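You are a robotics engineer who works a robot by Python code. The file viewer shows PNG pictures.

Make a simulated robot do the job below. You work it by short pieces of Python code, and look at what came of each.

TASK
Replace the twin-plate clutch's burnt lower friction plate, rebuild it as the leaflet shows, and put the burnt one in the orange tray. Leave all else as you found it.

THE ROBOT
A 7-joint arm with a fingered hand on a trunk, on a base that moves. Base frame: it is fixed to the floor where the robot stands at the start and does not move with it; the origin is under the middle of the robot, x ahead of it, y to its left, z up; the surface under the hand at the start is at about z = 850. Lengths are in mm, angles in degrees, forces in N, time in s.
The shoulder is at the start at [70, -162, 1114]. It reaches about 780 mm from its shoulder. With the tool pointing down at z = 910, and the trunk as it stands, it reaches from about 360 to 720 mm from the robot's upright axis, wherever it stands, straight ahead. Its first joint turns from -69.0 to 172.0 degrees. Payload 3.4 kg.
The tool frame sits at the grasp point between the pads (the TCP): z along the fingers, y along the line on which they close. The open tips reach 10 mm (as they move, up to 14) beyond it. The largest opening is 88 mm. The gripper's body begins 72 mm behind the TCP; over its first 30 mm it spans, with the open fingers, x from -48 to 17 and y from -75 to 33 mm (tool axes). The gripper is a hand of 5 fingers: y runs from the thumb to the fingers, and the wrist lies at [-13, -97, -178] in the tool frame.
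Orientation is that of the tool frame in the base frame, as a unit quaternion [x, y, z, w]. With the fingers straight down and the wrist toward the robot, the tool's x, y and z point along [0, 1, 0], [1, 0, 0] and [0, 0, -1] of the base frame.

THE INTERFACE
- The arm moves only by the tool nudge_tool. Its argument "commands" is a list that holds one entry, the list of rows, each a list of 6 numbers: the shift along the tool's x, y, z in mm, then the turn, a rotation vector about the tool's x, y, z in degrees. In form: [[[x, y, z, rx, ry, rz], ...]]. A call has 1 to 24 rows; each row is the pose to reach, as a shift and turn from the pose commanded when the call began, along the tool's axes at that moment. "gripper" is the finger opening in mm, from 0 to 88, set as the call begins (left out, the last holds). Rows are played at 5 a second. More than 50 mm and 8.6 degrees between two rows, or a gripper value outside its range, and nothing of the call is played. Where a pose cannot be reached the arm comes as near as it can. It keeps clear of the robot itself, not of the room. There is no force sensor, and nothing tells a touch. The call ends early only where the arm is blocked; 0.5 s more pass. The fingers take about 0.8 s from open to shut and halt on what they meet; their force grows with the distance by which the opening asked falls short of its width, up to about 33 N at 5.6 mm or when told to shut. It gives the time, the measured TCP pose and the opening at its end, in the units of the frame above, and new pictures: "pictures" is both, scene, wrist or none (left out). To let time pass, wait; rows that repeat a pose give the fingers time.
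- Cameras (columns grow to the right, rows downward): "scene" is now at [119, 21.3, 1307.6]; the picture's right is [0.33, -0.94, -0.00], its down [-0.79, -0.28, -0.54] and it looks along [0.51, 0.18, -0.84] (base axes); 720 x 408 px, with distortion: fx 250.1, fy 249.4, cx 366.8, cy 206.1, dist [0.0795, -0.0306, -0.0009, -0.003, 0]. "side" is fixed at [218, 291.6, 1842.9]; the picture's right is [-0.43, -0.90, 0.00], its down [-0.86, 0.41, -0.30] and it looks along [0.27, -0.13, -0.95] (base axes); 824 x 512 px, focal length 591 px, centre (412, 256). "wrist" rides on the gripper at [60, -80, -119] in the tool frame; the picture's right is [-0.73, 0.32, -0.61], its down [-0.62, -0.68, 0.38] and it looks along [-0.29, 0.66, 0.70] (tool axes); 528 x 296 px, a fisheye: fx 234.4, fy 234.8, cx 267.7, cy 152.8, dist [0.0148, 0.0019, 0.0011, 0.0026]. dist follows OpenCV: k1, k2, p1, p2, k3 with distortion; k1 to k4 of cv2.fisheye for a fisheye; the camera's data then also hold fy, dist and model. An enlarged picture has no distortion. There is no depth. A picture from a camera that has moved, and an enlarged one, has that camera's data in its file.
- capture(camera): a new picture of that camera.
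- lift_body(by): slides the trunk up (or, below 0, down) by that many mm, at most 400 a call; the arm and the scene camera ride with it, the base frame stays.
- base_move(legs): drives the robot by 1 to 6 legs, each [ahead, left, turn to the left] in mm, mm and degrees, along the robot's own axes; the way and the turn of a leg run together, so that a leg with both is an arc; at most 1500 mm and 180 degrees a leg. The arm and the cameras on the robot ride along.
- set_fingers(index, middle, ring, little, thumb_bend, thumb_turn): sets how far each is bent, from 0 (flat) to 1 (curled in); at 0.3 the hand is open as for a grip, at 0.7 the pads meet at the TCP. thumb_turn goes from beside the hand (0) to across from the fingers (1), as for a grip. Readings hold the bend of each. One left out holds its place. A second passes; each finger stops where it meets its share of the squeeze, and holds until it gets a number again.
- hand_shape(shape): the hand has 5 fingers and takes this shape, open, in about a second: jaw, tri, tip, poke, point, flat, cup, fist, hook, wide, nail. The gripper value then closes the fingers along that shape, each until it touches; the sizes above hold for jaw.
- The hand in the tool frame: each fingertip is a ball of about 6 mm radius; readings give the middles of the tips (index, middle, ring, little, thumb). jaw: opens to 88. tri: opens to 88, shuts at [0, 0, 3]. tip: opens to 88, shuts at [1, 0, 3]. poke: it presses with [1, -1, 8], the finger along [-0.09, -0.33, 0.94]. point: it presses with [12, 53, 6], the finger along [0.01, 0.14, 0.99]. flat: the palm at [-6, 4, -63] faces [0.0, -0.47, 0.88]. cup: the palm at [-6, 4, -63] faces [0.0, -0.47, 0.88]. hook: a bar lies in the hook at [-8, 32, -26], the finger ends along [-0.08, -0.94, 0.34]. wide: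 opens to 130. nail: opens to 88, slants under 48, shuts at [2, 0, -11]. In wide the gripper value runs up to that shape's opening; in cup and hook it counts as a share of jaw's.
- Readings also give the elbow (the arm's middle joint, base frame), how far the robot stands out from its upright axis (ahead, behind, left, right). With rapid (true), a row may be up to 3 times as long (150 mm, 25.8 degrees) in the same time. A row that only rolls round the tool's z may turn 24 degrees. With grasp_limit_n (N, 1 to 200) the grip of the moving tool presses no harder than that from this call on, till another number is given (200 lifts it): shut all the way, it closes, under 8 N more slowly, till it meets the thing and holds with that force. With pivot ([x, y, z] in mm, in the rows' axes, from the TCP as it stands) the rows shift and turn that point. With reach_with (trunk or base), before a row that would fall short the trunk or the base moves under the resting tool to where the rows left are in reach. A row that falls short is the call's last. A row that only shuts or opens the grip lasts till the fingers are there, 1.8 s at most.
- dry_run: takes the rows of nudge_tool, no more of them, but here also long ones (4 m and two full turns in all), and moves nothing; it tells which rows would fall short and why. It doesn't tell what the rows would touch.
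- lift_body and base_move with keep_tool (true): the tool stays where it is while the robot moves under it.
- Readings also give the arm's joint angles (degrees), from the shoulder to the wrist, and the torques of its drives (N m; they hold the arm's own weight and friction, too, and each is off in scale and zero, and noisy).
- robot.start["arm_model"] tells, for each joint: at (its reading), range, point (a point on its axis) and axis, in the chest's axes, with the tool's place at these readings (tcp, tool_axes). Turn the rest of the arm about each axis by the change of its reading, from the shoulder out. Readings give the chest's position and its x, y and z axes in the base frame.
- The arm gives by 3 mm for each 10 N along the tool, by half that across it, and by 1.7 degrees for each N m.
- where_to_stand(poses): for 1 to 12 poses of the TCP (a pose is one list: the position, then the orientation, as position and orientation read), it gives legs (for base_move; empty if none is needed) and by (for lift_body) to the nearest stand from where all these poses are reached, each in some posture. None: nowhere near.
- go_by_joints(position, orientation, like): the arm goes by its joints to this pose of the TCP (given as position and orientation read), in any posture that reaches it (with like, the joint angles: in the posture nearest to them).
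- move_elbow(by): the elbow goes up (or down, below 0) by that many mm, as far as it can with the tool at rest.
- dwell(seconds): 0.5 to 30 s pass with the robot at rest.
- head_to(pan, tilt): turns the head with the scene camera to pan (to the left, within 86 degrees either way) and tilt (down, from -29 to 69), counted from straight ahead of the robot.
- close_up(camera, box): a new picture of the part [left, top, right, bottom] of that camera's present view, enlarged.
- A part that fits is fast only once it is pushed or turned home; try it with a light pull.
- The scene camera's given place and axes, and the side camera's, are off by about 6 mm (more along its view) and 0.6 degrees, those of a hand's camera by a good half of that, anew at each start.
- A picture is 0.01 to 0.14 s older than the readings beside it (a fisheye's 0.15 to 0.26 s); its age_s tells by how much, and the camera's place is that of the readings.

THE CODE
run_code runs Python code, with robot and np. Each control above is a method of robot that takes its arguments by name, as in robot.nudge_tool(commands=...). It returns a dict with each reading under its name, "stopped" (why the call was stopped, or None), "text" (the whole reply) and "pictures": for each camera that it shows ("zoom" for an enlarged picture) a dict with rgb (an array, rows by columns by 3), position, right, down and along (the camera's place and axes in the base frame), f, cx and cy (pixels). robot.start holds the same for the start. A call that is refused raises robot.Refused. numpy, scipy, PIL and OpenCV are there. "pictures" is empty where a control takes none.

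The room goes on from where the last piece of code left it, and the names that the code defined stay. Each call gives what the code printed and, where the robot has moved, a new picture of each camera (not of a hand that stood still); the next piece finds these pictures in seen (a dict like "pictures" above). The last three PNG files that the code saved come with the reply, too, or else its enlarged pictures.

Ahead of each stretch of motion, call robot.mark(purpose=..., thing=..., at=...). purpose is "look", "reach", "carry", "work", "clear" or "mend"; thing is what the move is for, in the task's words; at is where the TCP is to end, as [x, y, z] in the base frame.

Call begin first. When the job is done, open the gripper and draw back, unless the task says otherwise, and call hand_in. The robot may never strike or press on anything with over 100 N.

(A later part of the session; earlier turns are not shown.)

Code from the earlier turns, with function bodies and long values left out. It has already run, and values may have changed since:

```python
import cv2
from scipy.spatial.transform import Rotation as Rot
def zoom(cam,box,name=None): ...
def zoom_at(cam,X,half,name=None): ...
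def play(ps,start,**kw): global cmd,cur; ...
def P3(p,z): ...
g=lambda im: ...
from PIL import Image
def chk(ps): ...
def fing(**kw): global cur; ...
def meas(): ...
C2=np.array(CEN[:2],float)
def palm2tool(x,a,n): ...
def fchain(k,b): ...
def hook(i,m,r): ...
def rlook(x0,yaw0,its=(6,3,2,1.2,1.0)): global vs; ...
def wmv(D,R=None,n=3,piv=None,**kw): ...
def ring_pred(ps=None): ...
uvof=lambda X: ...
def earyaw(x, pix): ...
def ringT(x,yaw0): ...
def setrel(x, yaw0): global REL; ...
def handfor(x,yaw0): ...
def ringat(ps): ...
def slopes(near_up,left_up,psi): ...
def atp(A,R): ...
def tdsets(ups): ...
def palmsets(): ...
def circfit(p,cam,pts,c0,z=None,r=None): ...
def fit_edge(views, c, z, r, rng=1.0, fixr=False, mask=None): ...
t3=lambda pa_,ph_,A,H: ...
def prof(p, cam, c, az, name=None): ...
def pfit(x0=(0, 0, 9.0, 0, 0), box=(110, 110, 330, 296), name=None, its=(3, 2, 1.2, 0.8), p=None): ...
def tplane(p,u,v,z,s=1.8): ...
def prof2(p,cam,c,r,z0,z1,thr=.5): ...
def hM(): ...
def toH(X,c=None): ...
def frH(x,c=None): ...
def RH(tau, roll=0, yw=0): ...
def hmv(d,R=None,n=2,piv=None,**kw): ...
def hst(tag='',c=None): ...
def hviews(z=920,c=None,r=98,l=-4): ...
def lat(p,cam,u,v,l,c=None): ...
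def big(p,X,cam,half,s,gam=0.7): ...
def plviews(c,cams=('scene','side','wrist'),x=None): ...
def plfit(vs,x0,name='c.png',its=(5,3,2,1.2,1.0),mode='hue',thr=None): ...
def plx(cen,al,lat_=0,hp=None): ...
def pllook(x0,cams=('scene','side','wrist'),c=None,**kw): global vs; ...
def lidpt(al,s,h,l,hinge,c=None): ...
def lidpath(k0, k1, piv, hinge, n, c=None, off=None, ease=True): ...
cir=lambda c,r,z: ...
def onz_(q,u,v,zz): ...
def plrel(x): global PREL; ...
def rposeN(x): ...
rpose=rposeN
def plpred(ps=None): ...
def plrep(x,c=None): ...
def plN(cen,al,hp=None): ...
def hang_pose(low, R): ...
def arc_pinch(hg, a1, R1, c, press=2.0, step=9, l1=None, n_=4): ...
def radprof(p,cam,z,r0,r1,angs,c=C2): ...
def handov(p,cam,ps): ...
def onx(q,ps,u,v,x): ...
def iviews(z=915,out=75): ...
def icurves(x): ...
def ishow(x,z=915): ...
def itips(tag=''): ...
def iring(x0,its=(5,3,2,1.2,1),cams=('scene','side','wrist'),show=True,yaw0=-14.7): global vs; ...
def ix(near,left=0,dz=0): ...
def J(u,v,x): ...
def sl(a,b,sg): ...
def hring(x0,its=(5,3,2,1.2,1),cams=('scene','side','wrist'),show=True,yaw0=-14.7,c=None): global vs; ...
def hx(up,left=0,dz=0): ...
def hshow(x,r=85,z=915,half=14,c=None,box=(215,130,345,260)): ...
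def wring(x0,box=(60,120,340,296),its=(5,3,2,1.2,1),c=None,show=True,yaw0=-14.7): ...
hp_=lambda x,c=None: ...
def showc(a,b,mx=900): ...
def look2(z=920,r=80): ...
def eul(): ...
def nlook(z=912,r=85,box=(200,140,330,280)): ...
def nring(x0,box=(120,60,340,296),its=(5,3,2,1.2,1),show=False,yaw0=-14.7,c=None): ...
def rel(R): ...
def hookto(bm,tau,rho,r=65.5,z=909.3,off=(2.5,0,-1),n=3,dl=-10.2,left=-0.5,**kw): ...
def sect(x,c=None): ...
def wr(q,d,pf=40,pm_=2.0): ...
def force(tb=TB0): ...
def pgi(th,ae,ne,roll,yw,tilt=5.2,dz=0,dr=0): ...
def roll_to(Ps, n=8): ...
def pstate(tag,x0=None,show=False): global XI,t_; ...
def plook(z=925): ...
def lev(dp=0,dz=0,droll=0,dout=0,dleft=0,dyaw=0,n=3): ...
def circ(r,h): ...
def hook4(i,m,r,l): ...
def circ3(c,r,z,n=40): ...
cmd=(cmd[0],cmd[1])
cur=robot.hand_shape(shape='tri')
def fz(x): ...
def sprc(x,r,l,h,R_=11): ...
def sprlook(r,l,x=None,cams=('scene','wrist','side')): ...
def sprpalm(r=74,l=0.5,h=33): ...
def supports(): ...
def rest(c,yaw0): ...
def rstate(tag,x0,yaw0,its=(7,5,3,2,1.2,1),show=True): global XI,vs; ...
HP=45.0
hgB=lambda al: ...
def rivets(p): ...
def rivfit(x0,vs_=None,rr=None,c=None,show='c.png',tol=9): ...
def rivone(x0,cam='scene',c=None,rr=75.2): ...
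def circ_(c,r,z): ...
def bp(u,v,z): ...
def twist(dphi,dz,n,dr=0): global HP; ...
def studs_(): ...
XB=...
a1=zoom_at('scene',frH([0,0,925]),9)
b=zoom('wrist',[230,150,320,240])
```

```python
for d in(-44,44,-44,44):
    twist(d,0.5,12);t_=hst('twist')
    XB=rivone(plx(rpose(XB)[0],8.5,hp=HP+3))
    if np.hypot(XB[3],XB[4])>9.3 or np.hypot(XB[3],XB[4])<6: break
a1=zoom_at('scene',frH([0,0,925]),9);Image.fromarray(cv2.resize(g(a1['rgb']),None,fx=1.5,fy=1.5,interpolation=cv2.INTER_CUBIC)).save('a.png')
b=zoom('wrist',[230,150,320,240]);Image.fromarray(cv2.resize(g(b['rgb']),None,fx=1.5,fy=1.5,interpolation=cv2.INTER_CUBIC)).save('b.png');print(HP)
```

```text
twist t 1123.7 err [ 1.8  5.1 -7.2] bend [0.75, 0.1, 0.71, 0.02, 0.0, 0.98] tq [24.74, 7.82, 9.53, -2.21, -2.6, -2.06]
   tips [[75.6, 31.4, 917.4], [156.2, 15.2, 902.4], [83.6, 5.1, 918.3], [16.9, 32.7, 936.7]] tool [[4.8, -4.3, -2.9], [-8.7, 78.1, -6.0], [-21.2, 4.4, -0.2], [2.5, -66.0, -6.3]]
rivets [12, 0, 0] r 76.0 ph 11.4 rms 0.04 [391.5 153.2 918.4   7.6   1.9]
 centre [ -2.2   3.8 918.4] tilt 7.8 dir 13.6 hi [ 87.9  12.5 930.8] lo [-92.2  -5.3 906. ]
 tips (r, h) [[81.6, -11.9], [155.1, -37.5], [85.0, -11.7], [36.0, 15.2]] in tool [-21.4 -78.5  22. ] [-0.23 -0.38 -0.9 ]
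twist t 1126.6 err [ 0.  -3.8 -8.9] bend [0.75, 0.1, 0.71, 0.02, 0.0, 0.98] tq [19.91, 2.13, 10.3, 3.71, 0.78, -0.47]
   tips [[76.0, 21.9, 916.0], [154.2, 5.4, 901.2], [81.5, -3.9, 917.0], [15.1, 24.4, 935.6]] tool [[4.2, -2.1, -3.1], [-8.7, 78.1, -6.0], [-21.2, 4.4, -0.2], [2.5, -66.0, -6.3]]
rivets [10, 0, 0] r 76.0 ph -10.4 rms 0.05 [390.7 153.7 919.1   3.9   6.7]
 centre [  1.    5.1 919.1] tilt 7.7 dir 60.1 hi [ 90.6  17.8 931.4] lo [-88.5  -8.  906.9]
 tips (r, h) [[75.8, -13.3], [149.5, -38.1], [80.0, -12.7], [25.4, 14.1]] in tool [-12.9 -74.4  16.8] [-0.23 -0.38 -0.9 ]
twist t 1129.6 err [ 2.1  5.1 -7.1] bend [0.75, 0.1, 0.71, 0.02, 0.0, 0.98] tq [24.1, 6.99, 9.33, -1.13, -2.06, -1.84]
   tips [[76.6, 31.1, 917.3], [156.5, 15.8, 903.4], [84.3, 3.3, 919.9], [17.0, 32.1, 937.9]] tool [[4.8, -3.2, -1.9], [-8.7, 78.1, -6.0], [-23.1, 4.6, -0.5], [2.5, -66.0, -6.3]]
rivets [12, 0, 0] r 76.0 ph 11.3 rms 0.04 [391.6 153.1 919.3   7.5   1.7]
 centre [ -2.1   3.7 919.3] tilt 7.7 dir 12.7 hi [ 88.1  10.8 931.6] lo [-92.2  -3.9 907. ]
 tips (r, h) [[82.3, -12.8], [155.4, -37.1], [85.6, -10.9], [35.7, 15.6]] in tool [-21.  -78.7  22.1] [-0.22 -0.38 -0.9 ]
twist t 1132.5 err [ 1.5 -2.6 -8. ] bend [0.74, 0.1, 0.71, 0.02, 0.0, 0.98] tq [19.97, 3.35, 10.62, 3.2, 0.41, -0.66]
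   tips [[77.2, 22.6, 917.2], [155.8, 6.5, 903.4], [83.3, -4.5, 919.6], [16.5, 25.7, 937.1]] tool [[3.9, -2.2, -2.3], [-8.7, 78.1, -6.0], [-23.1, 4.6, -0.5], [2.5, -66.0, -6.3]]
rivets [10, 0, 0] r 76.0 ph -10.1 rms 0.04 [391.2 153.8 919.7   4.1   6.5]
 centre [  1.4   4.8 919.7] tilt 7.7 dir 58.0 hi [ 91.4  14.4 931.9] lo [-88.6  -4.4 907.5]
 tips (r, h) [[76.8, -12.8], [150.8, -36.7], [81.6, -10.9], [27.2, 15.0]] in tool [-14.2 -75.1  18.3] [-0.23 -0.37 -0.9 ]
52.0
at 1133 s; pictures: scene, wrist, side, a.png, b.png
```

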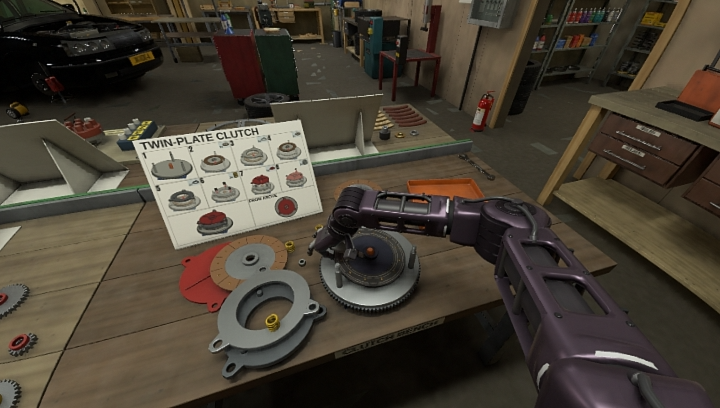

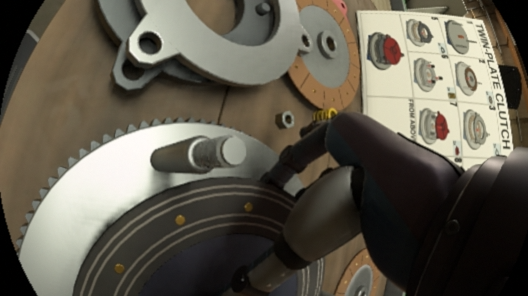

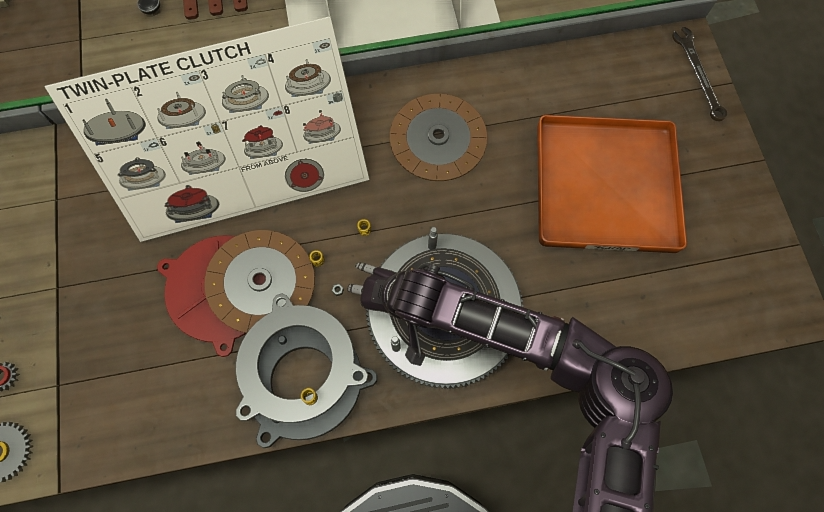

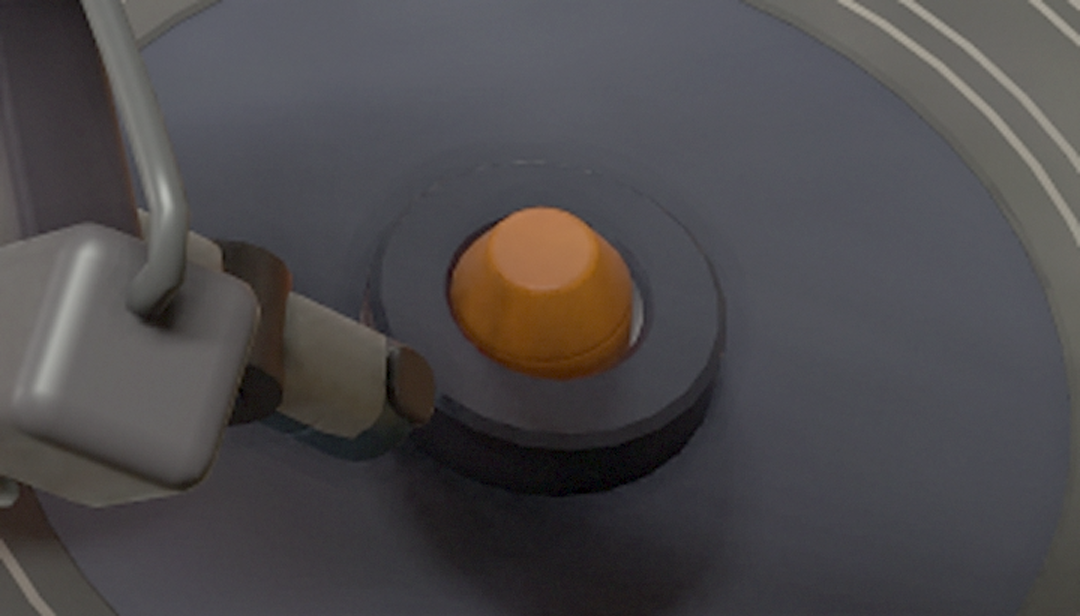

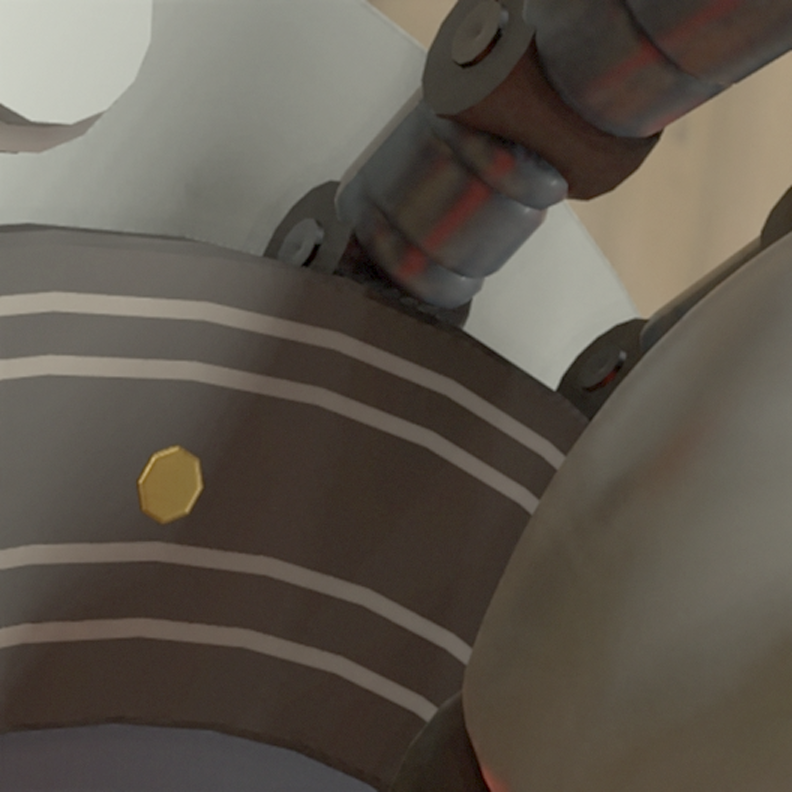

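```python
for d in(-42,42,-42,42):
    twist(d,0.3,12);t_=hst('twist')
    XB=rivone(plx(rpose(XB)[0],9.0,hp=HP+3))
    if np.hypot(XB[3],XB[4])>9.0 or np.hypot(XB[3],XB[4])<6: break
a1=zoom_at('scene',frH([0,0,925]),9);Image.fromarray(cv2.resize(g(a1['rgb']),None,fx=1.5,fy=1.5,interpolation=cv2.INTER_CUBIC)).save('a.png')
b=zoom('wrist',[230,150,320,240]);Image.fromarray(cv2.resize(g(b['rgb']),None,fx=1.5,fy=1.5,interpolation=cv2.INTER_CUBIC)).save('b.png');print(HP)
```

```text
twist t 1135.5 err [ 1.   4.8 -8.8] bend [0.75, 0.1, 0.71, 0.02, 0.0, 0.98] tq [26.32, 8.37, 10.96, -1.89, -2.79, -1.82]
   tips [[76.7, 30.3, 917.4], [155.4, 15.7, 902.3], [83.1, 2.5, 920.4], [16.0, 31.7, 937.1]] tool [[4.0, -2.3, -3.0], [-8.7, 78.1, -6.0], [-23.9, 4.1, -1.7], [2.5, -66.0, -6.3]]
rivets [12, 0, 0] r 76.0 ph 11.3 rms 0.17 [391.3 153.2 920.4   7.6   1.6]
 centre [ -2.2   3.9 920.4] tilt 7.7 dir 12.2 hi [ 88.2   7.1 932.7] lo [-92.6   0.3 908.1]
 tips (r, h) [[82.2, -13.7], [154.3, -39.1], [84.6, -11.4], [34.5, 14.0]] in tool [-20.7 -78.4  20. ] [-0.21 -0.38 -0.9 ]
twist t 1138.4 err [-0.1 -6.3 -8.7] bend [0.75, 0.1, 0.7, 0.02, 0.0, 0.98] tq [19.01, 0.91, 10.2, 3.4, 0.75, -0.33]
   tips [[75.6, 19.7, 917.4], [154.1, 2.7, 903.1], [82.9, -7.7, 918.9], [15.0, 22.1, 937.2]] tool [[4.6, -2.3, -2.7], [-8.7, 78.1, -6.0], [-22.5, 5.9, -0.3], [2.5, -66.0, -6.3]]
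rivets [10, 0, 0] r 76.0 ph -10.2 rms 0.03 [391.3 153.7 920.5   4.3   6.7]
 centre [  1.4   4.7 920.5] tilt 8.0 dir 57.3 hi [ 91.5  12.7 933.2] lo [-88.6  -3.7 907.9]
 tips (r, h) [[74.6, -13.6], [148.9, -38.3], [81.5, -12.7], [23.6, 14.5]] in tool [-10.8 -74.   16.6] [-0.23 -0.38 -0.9 ]
twist t 1141.4 err [ 0.3  4.2 -5.8] bend [0.75, 0.1, 0.71, 0.02, 0.0, 0.98] tq [24.74, 8.03, 9.54, -2.36, -2.64, -1.78]
   tips [[75.2, 30.3, 920.8], [154.7, 14.8, 906.2], [81.8, 4.2, 924.3], [15.3, 31.4, 940.5]] tool [[4.7, -3.0, -2.8], [-8.7, 78.1, -6.0], [-21.7, 3.4, -2.2], [2.5, -66.0, -6.3]]
rivets [12, 0, 0] r 76.0 ph 12.0 rms 0.09 [391.3 153.4 921.5   8.3   2.2]
 centre [ -2.1   4.1 921.5] tilt 8.6 dir 14.6 hi [ 87.9  11.2 935.1] lo [-92.1  -3.4 907.9]
 tips (r, h) [[80.7, -12.6], [153.2, -38.6], [83.4, -9.7], [34.0, 15.8]] in tool [-19.7 -77.   21.9] [-0.22 -0.39 -0.89]
twist t 1144.3 err [ 0.1 -3.2 -6. ] bend [0.75, 0.1, 0.71, 0.02, 0.0, 0.98] tq [18.56, 2.07, 9.46, 2.93, 0.68, -0.51]
   tips [[75.0, 22.9, 920.4], [154.4, 6.0, 906.8], [82.3, -6.7, 923.3], [15.1, 25.1, 940.3]] tool [[4.8, -3.0, -2.3], [-8.7, 78.1, -6.0], [-24.7, 5.0, -0.6], [2.5, -66.0, -6.3]]
rivets [10, 0, 0] r 76.0 ph -11.4 rms 0.04 [391.1 153.7 921.8   5.4   7.5]
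 centre [  1.2   4.8 921.8] tilt 9.1 dir 54.4 hi [ 91.3   8.9 936.4] lo [-88.8   1.1 907.3]
 tips (r, h) [[74.8, -13.2], [148.8, -39.2], [81.1, -11.4], [26.3, 15.9]] in tool [-13.3 -73.7  18.9] [-0.22 -0.4  -0.89]
52.0
at 1144 s; pictures: scene, wrist, side, a.png, b.png
```

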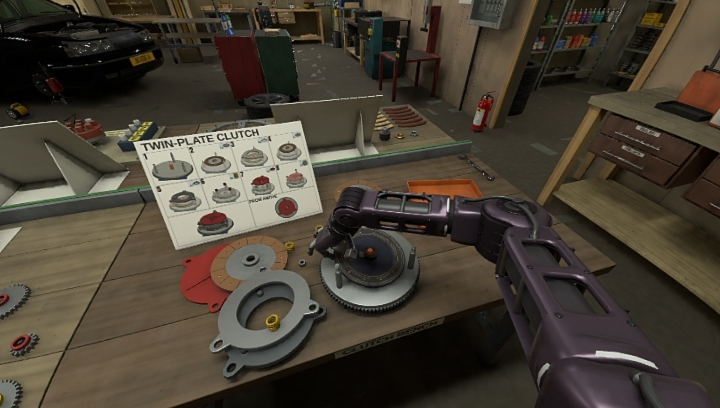

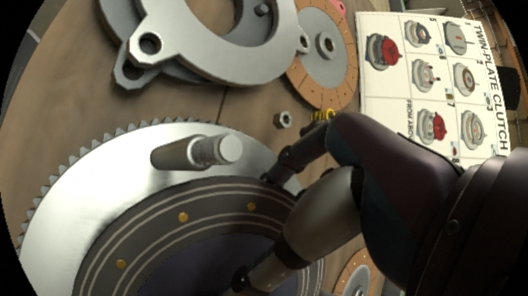

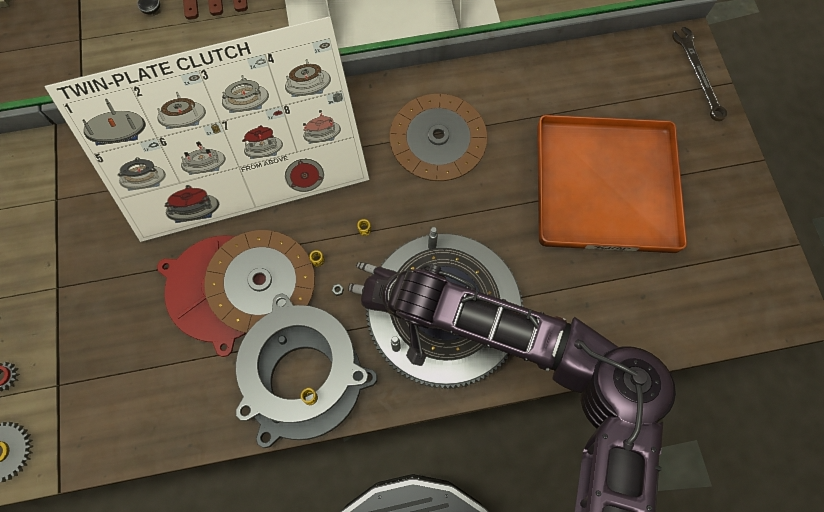

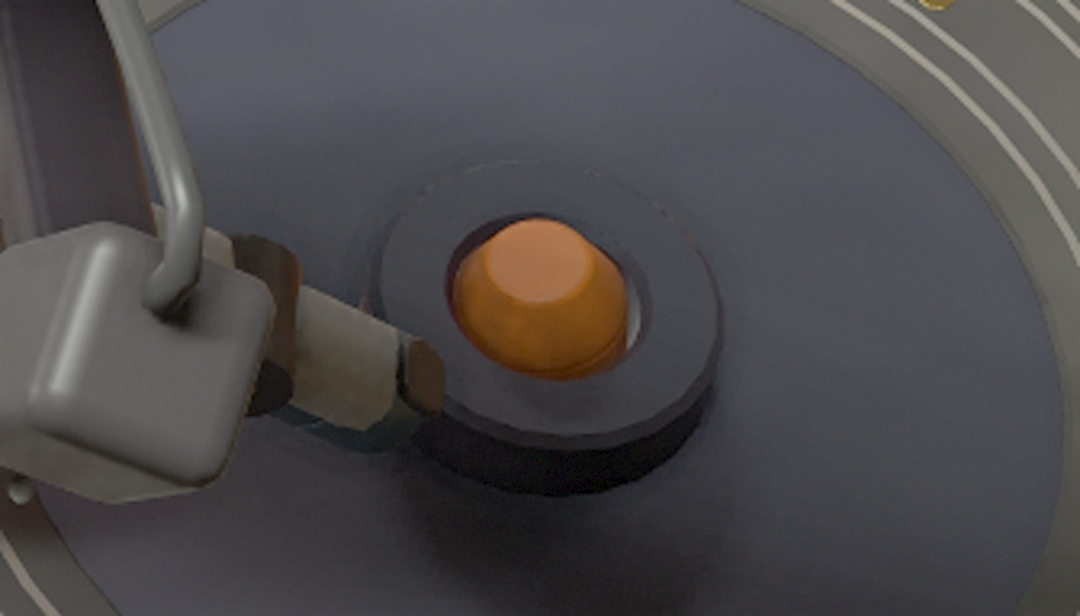

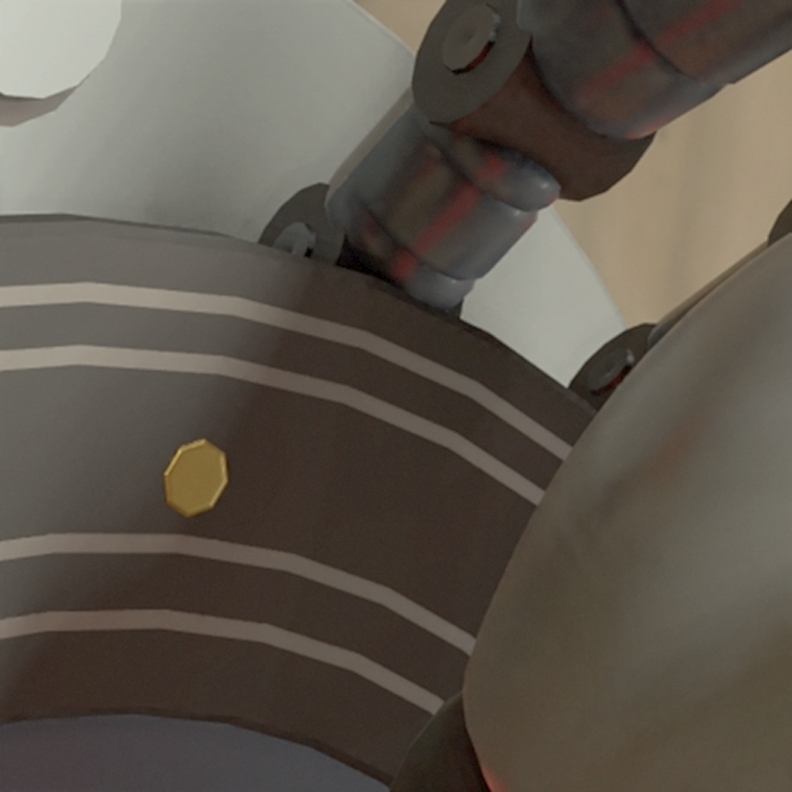

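```python
for d in(-42,42,-42,42,-42,42):
    e=((meas()[0]-cmd[0])@hM())[2]
    twist(d,float(np.clip(10.0+e,0,4.0)),12);t_=hst('twist')
    XB=rivone(plx(rpose(XB)[0]+[0,0,.7],np.hypot(XB[3],XB[4])+.8,hp=HP+3))
    e=((meas()[0]-cmd[0])@hM())[2]
    if e>-3.0 or np.hypot(XB[3],XB[4])<6: break
a1=zoom_at('scene',frH([0,0,925]),9);Image.fromarray(cv2.resize(g(a1['rgb']),None,fx=1.5,fy=1.5,interpolation=cv2.INTER_CUBIC)).save('a.png')
b=zoom('wrist',[230,150,320,240]);Image.fromarray(cv2.resize(g(b['rgb']),None,fx=1.5,fy=1.5,interpolation=cv2.INTER_CUBIC)).save('b.png');print(HP)
```

```text
twist t 1147.3 err [ 0.7  3.1 -6.2] bend [0.74, 0.1, 0.71, 0.02, 0.0, 0.98] tq [22.79, 4.8, 9.28, -1.14, -2.14, -1.02]
   tips [[77.8, 28.9, 923.7], [155.1, 13.7, 910.1], [84.6, 5.1, 925.5], [15.7, 30.2, 944.4]] tool [[4.6, -0.7, -2.3], [-8.7, 78.1, -6.0], [-19.2, 6.3, -0.7], [2.5, -66.0, -6.3]]
rivets [12, 0, 0] r 76.0 ph 12.6 rms 0.05 [391.6 153.2 922.3   9.4   2.8]
 centre [ -1.9   3.9 922.3] tilt 9.8 dir 16.5 hi [ 87.5  14.1 937.8] lo [-91.4  -5.9 906.7]
 tips (r, h) [[82.6, -12.6], [153.0, -38.8], [85.8, -11.5], [34.0, 18.3]] in tool [-18.2 -76.5  24.7] [-0.23 -0.41 -0.88]
twist t 1150.3 err [ 1.4 -3.1 -9.3] bend [0.74, 0.1, 0.71, 0.02, 0.0, 0.98] tq [19.85, 2.68, 10.14, 2.73, 0.36, -0.76]
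   tips [[77.8, 21.0, 924.1], [155.6, 6.4, 911.0], [83.9, -2.5, 927.5], [16.4, 25.0, 945.0]] tool [[2.9, -1.2, -1.4], [-8.7, 78.1, -6.0], [-20.8, 5.1, -1.4], [2.5, -66.0, -6.3]]
rivets [10, 0, 0] r 76.0 ph -12.0 rms 0.06 [391.5 153.6 922.9   6.6   8.5]
 centre [  1.5   4.5 922.9] tilt 10.7 dir 52.1 hi [ 91.2   4.6 939.9] lo [-88.2   4.  905.9]
 tips (r, h) [[77.0, -13.1], [149.2, -40.4], [82.1, -10.8], [27.8, 19.0]] in tool [-12.9 -73.8  22.6] [-0.21 -0.43 -0.88]
twist t 1153.2 err [ 0.9  4.9 -8.7] bend [0.74, 0.1, 0.71, 0.02, 0.0, 0.98] tq [24.34, 7.4, 9.98, -2.0, -2.45, -1.51]
   tips [[76.2, 31.3, 925.9], [155.3, 15.3, 912.0], [83.5, 3.2, 929.3], [15.9, 32.3, 946.6]] tool [[5.1, -2.5, -2.1], [-8.7, 78.1, -6.0], [-23.2, 4.9, -1.2], [2.5, -66.0, -6.3]]
rivets [12, 0, 0] r 76.0 ph 12.6 rms 0.04 [391.7 153.  923.5  10.9   3.1]
 centre [ -1.9   3.6 923.5] tilt 11.3 dir 15.5 hi [ 87.3  12.3 941.4] lo [-91.   -4.6 905.6]
 tips (r, h) [[81.7, -13.4], [152.2, -42.1], [84.9, -11.0], [36.4, 18.6]] in tool [-20.2 -76.1  26.1] [-0.23 -0.44 -0.87]
twist t 1156.2 err [-0.7 -3.2 -6.3] bend [0.75, 0.1, 0.71, 0.02, 0.0, 0.98] tq [18.46, 2.15, 9.43, 2.85, 0.6, -0.44]
   tips [[75.2, 23.5, 930.4], [153.6, 5.9, 916.4], [81.0, -4.4, 932.7], [14.2, 25.1, 949.7]] tool [[5.2, -2.2, -3.1], [-8.7, 78.1, -6.0], [-22.5, 4.4, -1.0], [2.5, -66.0, -6.3]]
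rivets [10, 0, 0] r 76.0 ph -11.9 rms 0.05 [391.1 153.7 925.    8.3  10.3]
 centre [  1.3   4.8 925. ] tilt 13.1 dir 51.0 hi [ 90.2   3.4 945.7] lo [-87.6   6.7 904.3]
 tips (r, h) [[75.6, -11.4], [146.4, -42.9], [79.9, -10.6], [27.2, 21.2]] in tool [-12.  -71.4  24.5] [-0.2  -0.46 -0.86]
twist t 1159.1 err [-0.8 -2.3  1.5] bend [0.74, 0.1, 0.66, 0.02, 0.0, 0.98] tq [15.31, 0.71, 5.98, 0.63, -0.36, 0.17]
   tips [[74.8, 24.1, 941.1], [153.6, 7.3, 928.7], [86.1, -5.4, 941.8], [13.9, 25.9, 960.4]] tool [[5.0, -2.2, -2.3], [-8.7, 78.1, -6.0], [-23.9, 10.2, 0.7], [2.5, -66.0, -6.3]]
rivets [11, 0, 0] r 76.0 ph -3.5 rms 0.05 [391.  153.1 929.5  16.2   7.2]
 centre [ -2.5   3.8 929.5] tilt 17.5 dir 23.6 hi [ 82.1  24.2 957. ] lo [-87.1 -16.9 902. ]
 tips (r, h) [[79.7, -13.0], [149.1, -46.7], [89.0, -13.6], [34.3, 23.2]] in tool [-12.  -73.4  31.8] [-0.28 -0.51 -0.82]
10.0
at 1159 s; pictures: scene, wrist, side, a.png, b.png
```

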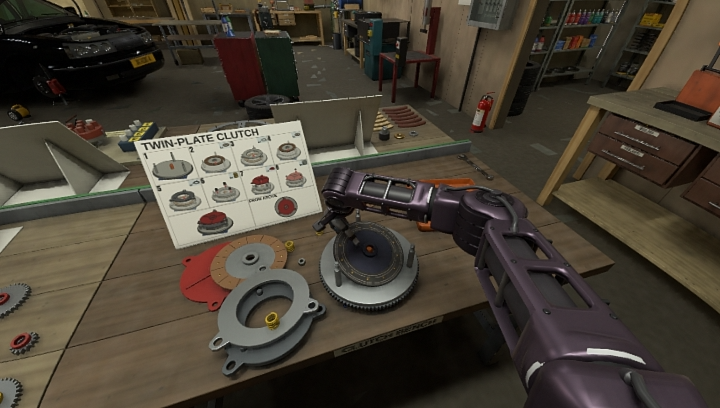

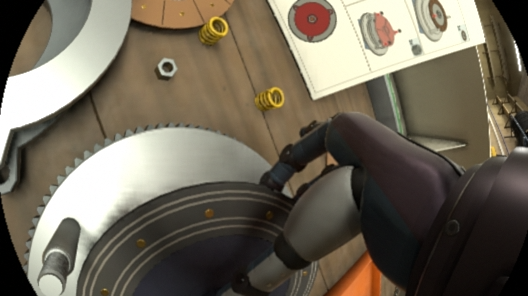

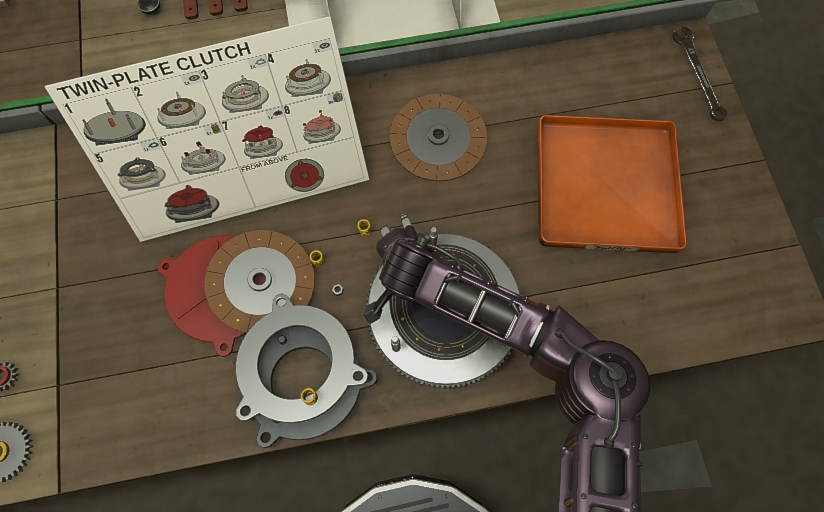

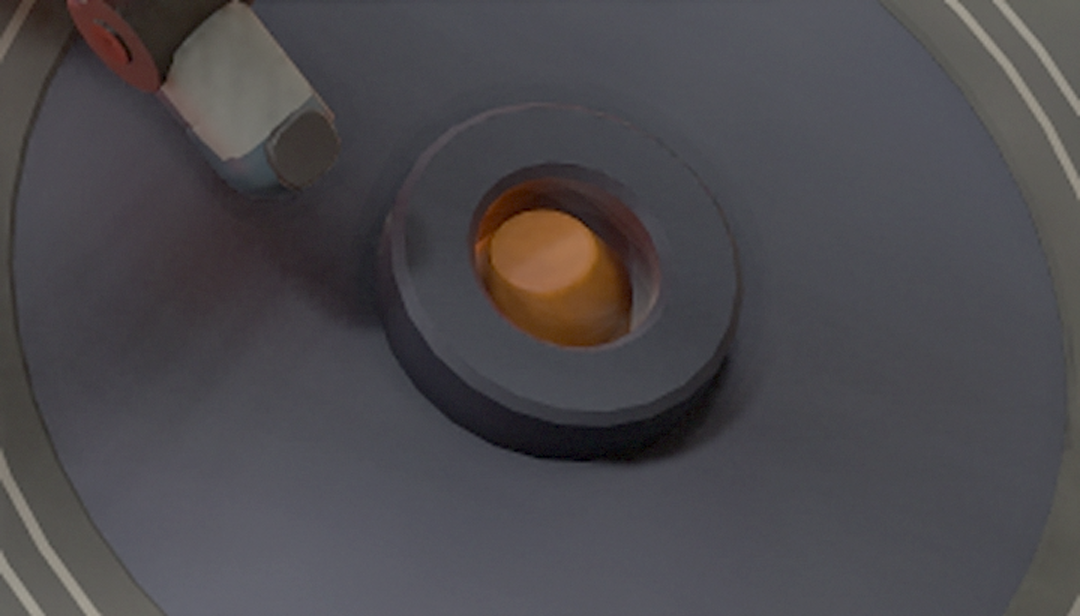

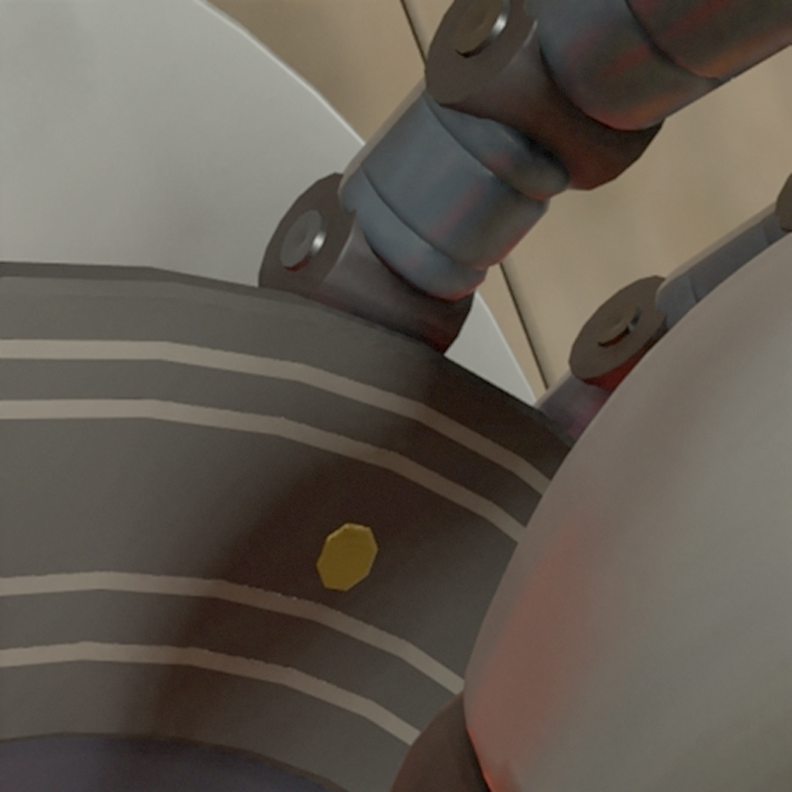

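```python
robot.mark(purpose='work',thing='burnt friction plate (swing it up off the pin)',at=[float(x) for x in frH([-20,0,1030])])
twist(31,-1.5,9,dr=-2);t_=hst('twist')
fing(index=0.77,middle=0.77,ring=0.745,thumb_turn=1.0);t_=hst('in')
XB=rivone(plx(rpose(XB)[0],18,hp=HP+8));x_=rivone(XB,'wrist')
b=zoom('wrist',[220,120,340,240]);Image.fromarray(cv2.resize(g(b['rgb']),None,fx=1.5,fy=1.5,interpolation=cv2.INTER_CUBIC)).save('b.png');print(HP)
c=zoom_at('scene',P3(C2,930),50);Image.fromarray(g(c['rgb'])).save('a.png')
```

```text
twist t 1161.5 err [-0.8 -0.6  2.2] bend [0.74, 0.1, 0.67, 0.02, 0.0, 0.98] tq [14.65, -0.25, 6.56, 0.34, -0.22, 0.25]
   tips [[72.8, 25.7, 940.3], [151.6, 9.1, 927.6], [84.9, -0.9, 941.5], [11.9, 27.5, 959.9]] tool [[5.0, -2.2, -2.3], [-8.7, 78.1, -6.0], [-21.3, 10.6, -0.6], [2.5, -66.0, -6.3]]
1162.8 bend [0.75, 0.72, 0.72, 0.02, 0.0, 0.98] tips [[3.4, -3.3, -4.4], [-8.6, 5.5, -0.1], [-22.2, 2.8, -4.1], [2.5, -66.0, -6.3]] None
in t 1162.8 err [-0.9 -0.6  1.4] bend [0.75, 0.72, 0.72, 0.02, 0.0, 0.98] tq [14.86, -0.36, 6.98, 0.34, -0.17, 0.41]
   tips [[72.2, 24.7, 942.1], [79.7, 11.6, 938.6], [78.1, -0.6, 946.1], [11.9, 27.6, 959.1]] tool [[3.4, -3.3, -4.4], [-8.6, 5.5, -0.1], [-22.2, 2.8, -4.1], [2.5, -66.0, -6.3]]
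rivets [11, 0, 0] r 76.0 ph -8.0 rms 0.04 [388.  151.6 934.6  14.4  16.2]
 centre [ -3.4   5.5 934.6] tilt 21.2 dir 48.5 hi [ 81.   16.7 967.5] lo [-87.9  -5.4 901.6]
 tips (r, h) [[76.8, -21.1], [80.6, -26.4], [82.0, -18.3], [33.3, 16.2]] in tool [-13.1 -75.1  26. ] [-0.26 -0.57 -0.78]
rivets [0, 0, 10] r 76.0 ph -8.0 rms 4.11 [391.5 150.4 930.1  14.   15.4]
 centre [ -1.6   2.3 930.1] tilt 20.4 dir 47.8 hi [ 83.5  12.  961.8] lo [-86.6  -7.9 898.3]
 tips (r, h) [[77.8, -15.3], [81.0, -20.6], [81.8, -12.5], [35.3, 21.4]] in tool [-15.2 -72.   30.5] [-0.25 -0.56 -0.79]
41.0
at 1163 s; pictures: scene, wrist, side, b.png, a.png
```

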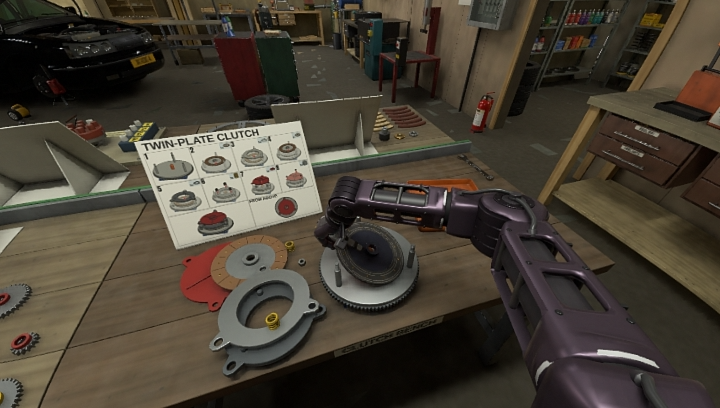

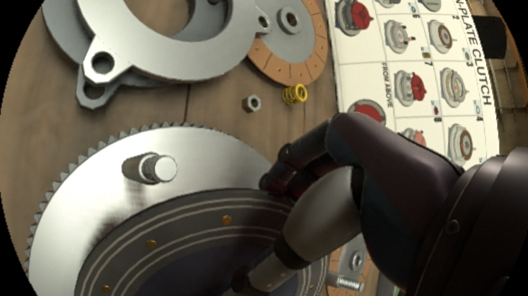

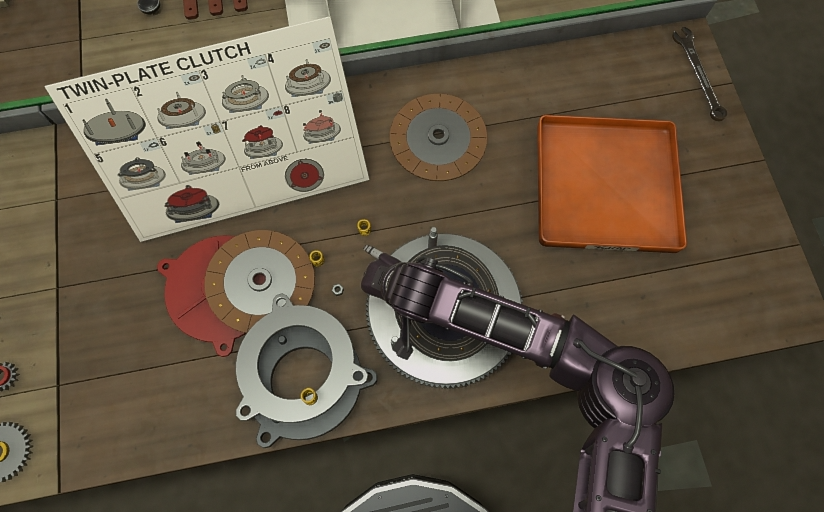

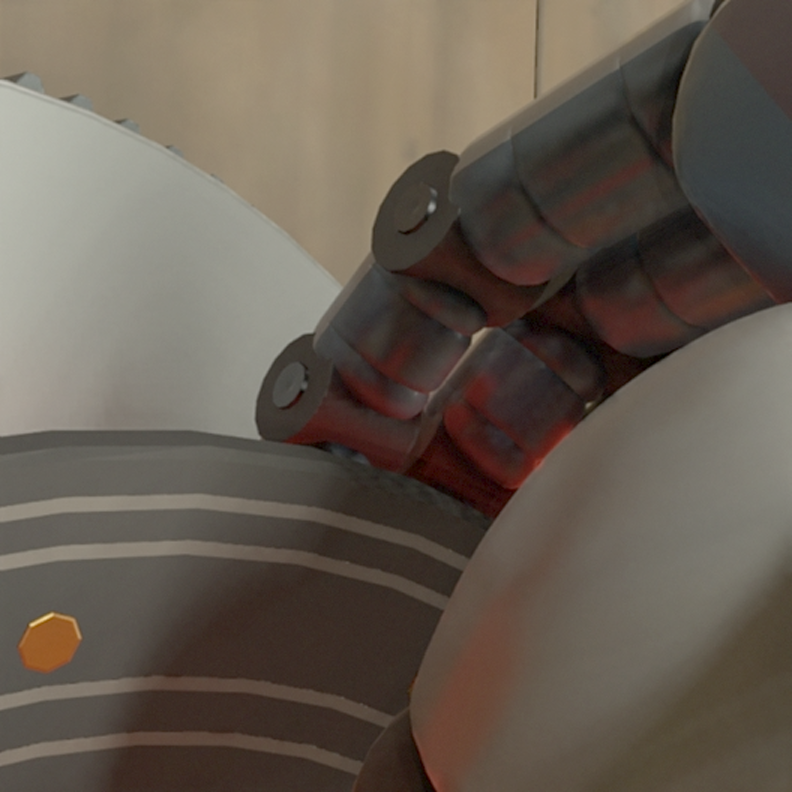

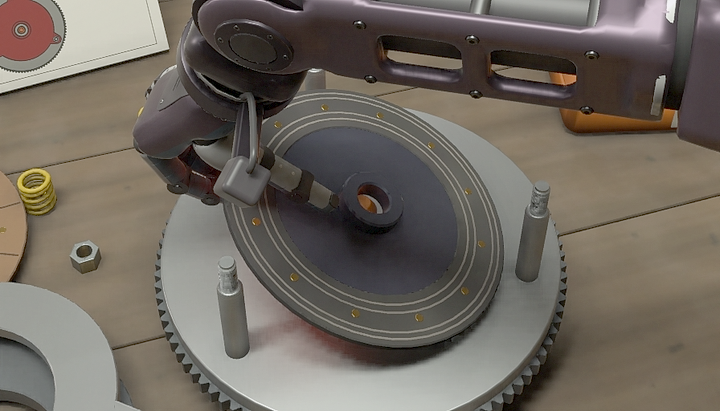

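```python
r_=robot.capture(camera='wrist');print(r_['text'][:900])
XB=rivone(XB);x_=rivone(XB,'wrist');x2=rivone(XB,'side')
pm,Rm=meas()
for k,b_ in zip('imr',cur['bend'][:3]):
    Pc=np.array([palm2tool(*p) for p in fchain(k,b_)]);print(k,Pc.round(1).tolist(),toH(pm+Pc@Rm.T).round(1).tolist())
b=zoom('wrist',[220,120,340,240]);Image.fromarray(cv2.resize(g(b['rgb']),None,fx=1.5,fy=1.5,interpolation=cv2.INTER_CUBIC)).save('b.png');print(HP)
c=zoom_at('scene',frH([60,10,950]),22);Image.fromarray(cv2.resize(g(c['rgb']),None,fx=1.5,fy=1.5,interpolation=cv2.INTER_CUBIC)).save('a.png')
```

```text
taken
rivets [10, 0, 0] r 76.0 ph -7.7 rms 0.05 [387.4 151.3 935.6  14.9  17. ]
 centre [ -4.1   5.6 935.6] tilt 22.0 dir 48.9 hi [ 79.7  17.5 969.9] lo [-87.9  -5.9 901.3]
 tips (r, h) [[76.6, -23.5], [80.4, -28.8], [81.9, -20.7], [33.5, 14.5]] in tool [-13.1 -75.9  25.2] [-0.26 -0.58 -0.77]
rivets [0, 0, 7] r 76.0 ph -8.2 rms 1.22 [391.2 150.  930.4  14.6  16.5]
 centre [ -2.    2.1 930.4] tilt 21.5 dir 48.6 hi [ 82.2  13.3 963.9] lo [-86.2  -9.5 897. ]
 tips (r, h) [[77.8, -17.4], [80.9, -22.7], [81.8, -14.6], [36.0, 20.2]] in tool [-15.4 -72.6  30.3] [-0.26 -0.57 -0.78]
rivets [0, 7, 0] r 76.0 ph -7.7 rms 0.04 [389.1 150.2 939.8  14.9  16.7]
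 centre [ -3.5   3.7 939.8] tilt 21.9 dir 48.5 hi [ 80.5  14.8 973.8] lo [-87.6  -7.1 905.7]
 tips (r, h) [[75.2, -27.0], [78.5, -32.3], [79.8, -24.2], [33.2, 10.9]] in tool [-16.  -76.3  21.5] [-0.26 -0.58 -0.78]
i [[11.0, 25.5, -62.9], [8.2, 26.1, -24.1], [5.8, 10.9, -8.8], [4.0, -2.1, -4.5]] [[115.7, 43.3, 989.1], [106.8, 32.0, 952.9], [88.3, 27.0, 942.7], [74.8, 25.0, 942.1]]
m [[-7.0, 28.7, -61.7], [-6.8, 30.4, -22.9], [-6.6, 16.5, -6.4], [-6.5, 4.1, -0.7]] [[118.6, 25.3, 991.3], [110.8, 16.9, 954.2], [93.2, 14.1, 941.9], [79.9, 13.7, 939.4]]
r [[-25.0, 24.0, -63.7], [-22.9, 25.1, -24.9], [-21.0, 10.4, -9.0], [-19.7, -2.3, -4.1]] [[114.6, 8.4, 998.3], [106.2, 1.9, 960.9], [88.0, 1.0, 949.1], [74.5, 1.9, 947.1]]
41.0
at 1163 s; pictures: b.png, a.png
```

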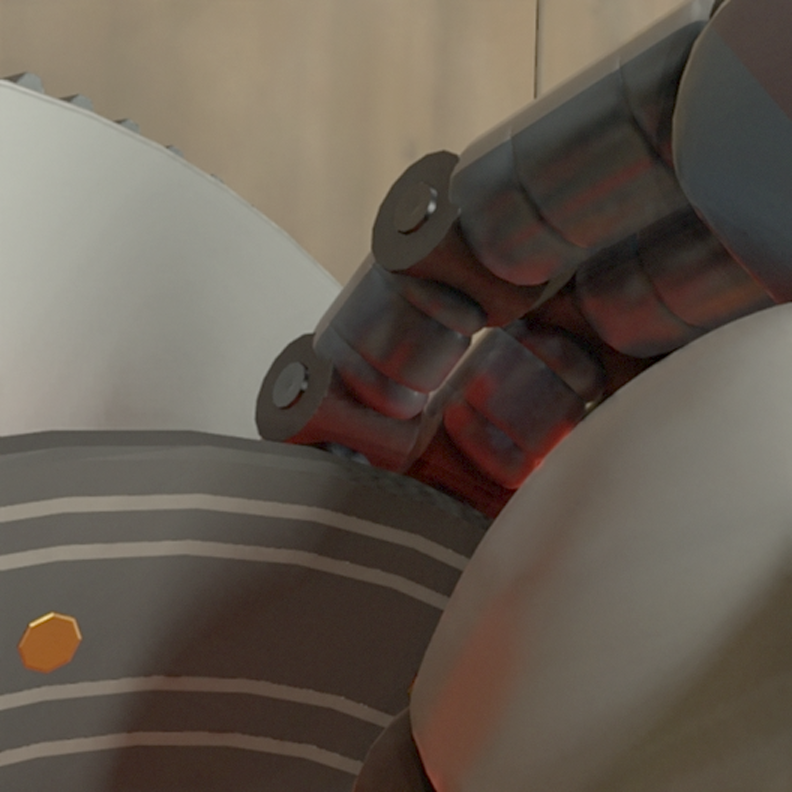

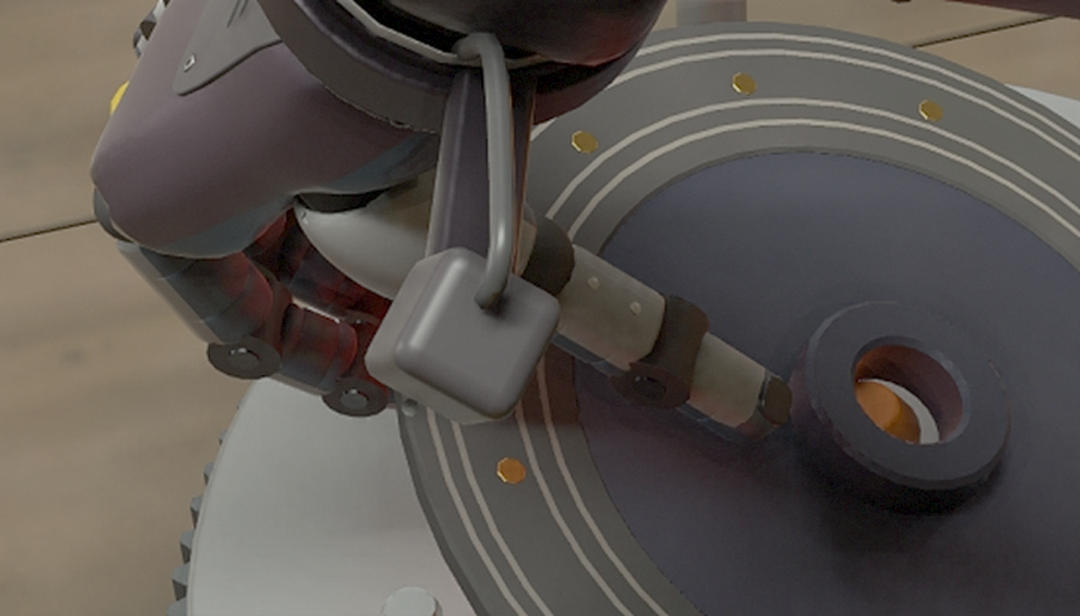

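```python
HP=45.3
hgB=lambda al:(-98.2+4.8*np.sin(np.radians(al)),898.0)
PM=np.array([-7.7,-7.,-10.5])
print(toH(cmd[0]+cmd[1]@PM))
def lidgo(k0,k1,PM,hg,n,c=None):
    p0_=lidpath(k0,k0,PM,hg,1,c)[0];dR=Rot.from_matrix(cmd[1]@p0_[1].T).as_rotvec();off=(cmd[0]+cmd[1]@PM)-(p0_[0]+p0_[1]@PM);print('off',(off@hM()).round(1),np.degrees(dR).round(1))
    ps=[]
    for i,(p,R) in enumerate(lidpath(k0,k1,PM,hg,n,c)):
        u=(i+1)/n;u=0.5*u+0.5*u*u*(3-2*u);R2=Rot.from_rotvec(dR*(1-u)).as_matrix()@R
        ps.append((p+R@PM+off*(1-u)-R2@PM,R2))
    r=chk(ps);assert r=='ok',r
    return play(ps,cmd)
lidgo((21.5,171,-8,8,14,13),(38,160,-7.5,-3,25,3),PM,hgB,10);t_=hst('up')
XB=rivone(plx(lidpt(36,91.3,0,0,hgB(36))+[0,3,4],36));x_=rivone(XB,'wrist')
a1=zoom_at('scene',frH([25,0,975]),34);Image.fromarray(g(a1['rgb'])).save('a.png')
b=zoom('wrist',[200,100,360,260]);Image.fromarray(g(b['rgb'])).save('b.png')
```

```text
[ 71.97  10.64 949.84]
off [ 6.4  2.6 -3.4] [-0.  -0.  -4.3]
up t 1165.9 err [-0.7  0.3  1.2] bend [0.76, 0.77, 0.74, 0.02, 0.0, 0.98] tq [13.97, 0.07, 5.9, -0.92, 0.1, -0.35]
   tips [[33.9, 9.9, 985.9], [36.5, -3.4, 987.8], [37.7, -17.7, 986.6], [-20.4, 8.5, 1012.5]] tool [[5.2, -5.6, -5.4], [-8.2, -3.7, -7.6], [-22.4, -1.8, -6.3], [2.5, -66.0, -6.3]]
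rivets [11, 0, 0] r 76.0 ph -12.5 rms 0.04 [379.8 132.1 954.6  27.9  27. ]
 centre [-22.7  -2.2 954.6] tilt 36.3 dir 43.9 hi [  50.9   -3.8 1008.7] lo [-96.2  -0.3 900.5]
 tips (r, h) [[65.3, -8.0], [67.4, -8.3], [69.4, -10.2], [37.5, 45.5]] in tool [ -5.1 -43.3  47.5] [-0.03 -0.88 -0.48]
rivets [0, 0, 11] r 76.0 ph -12.5 rms 0.14 [382.4 129.9 953.1  28.4  27.4]
 centre [-22.4  -5.6 953.1] tilt 36.9 dir 43.8 hi [  50.6   -7.9 1007.9] lo [-95.4  -3.7 898.3]
 tips (r, h) [[66.6, -7.2], [68.0, -7.5], [69.3, -9.4], [39.5, 46.6]] in tool [ -8.4 -42.3  49. ] [-0.03 -0.88 -0.47]
at 1166 s; pictures: scene, wrist, side, a.png, b.png
```

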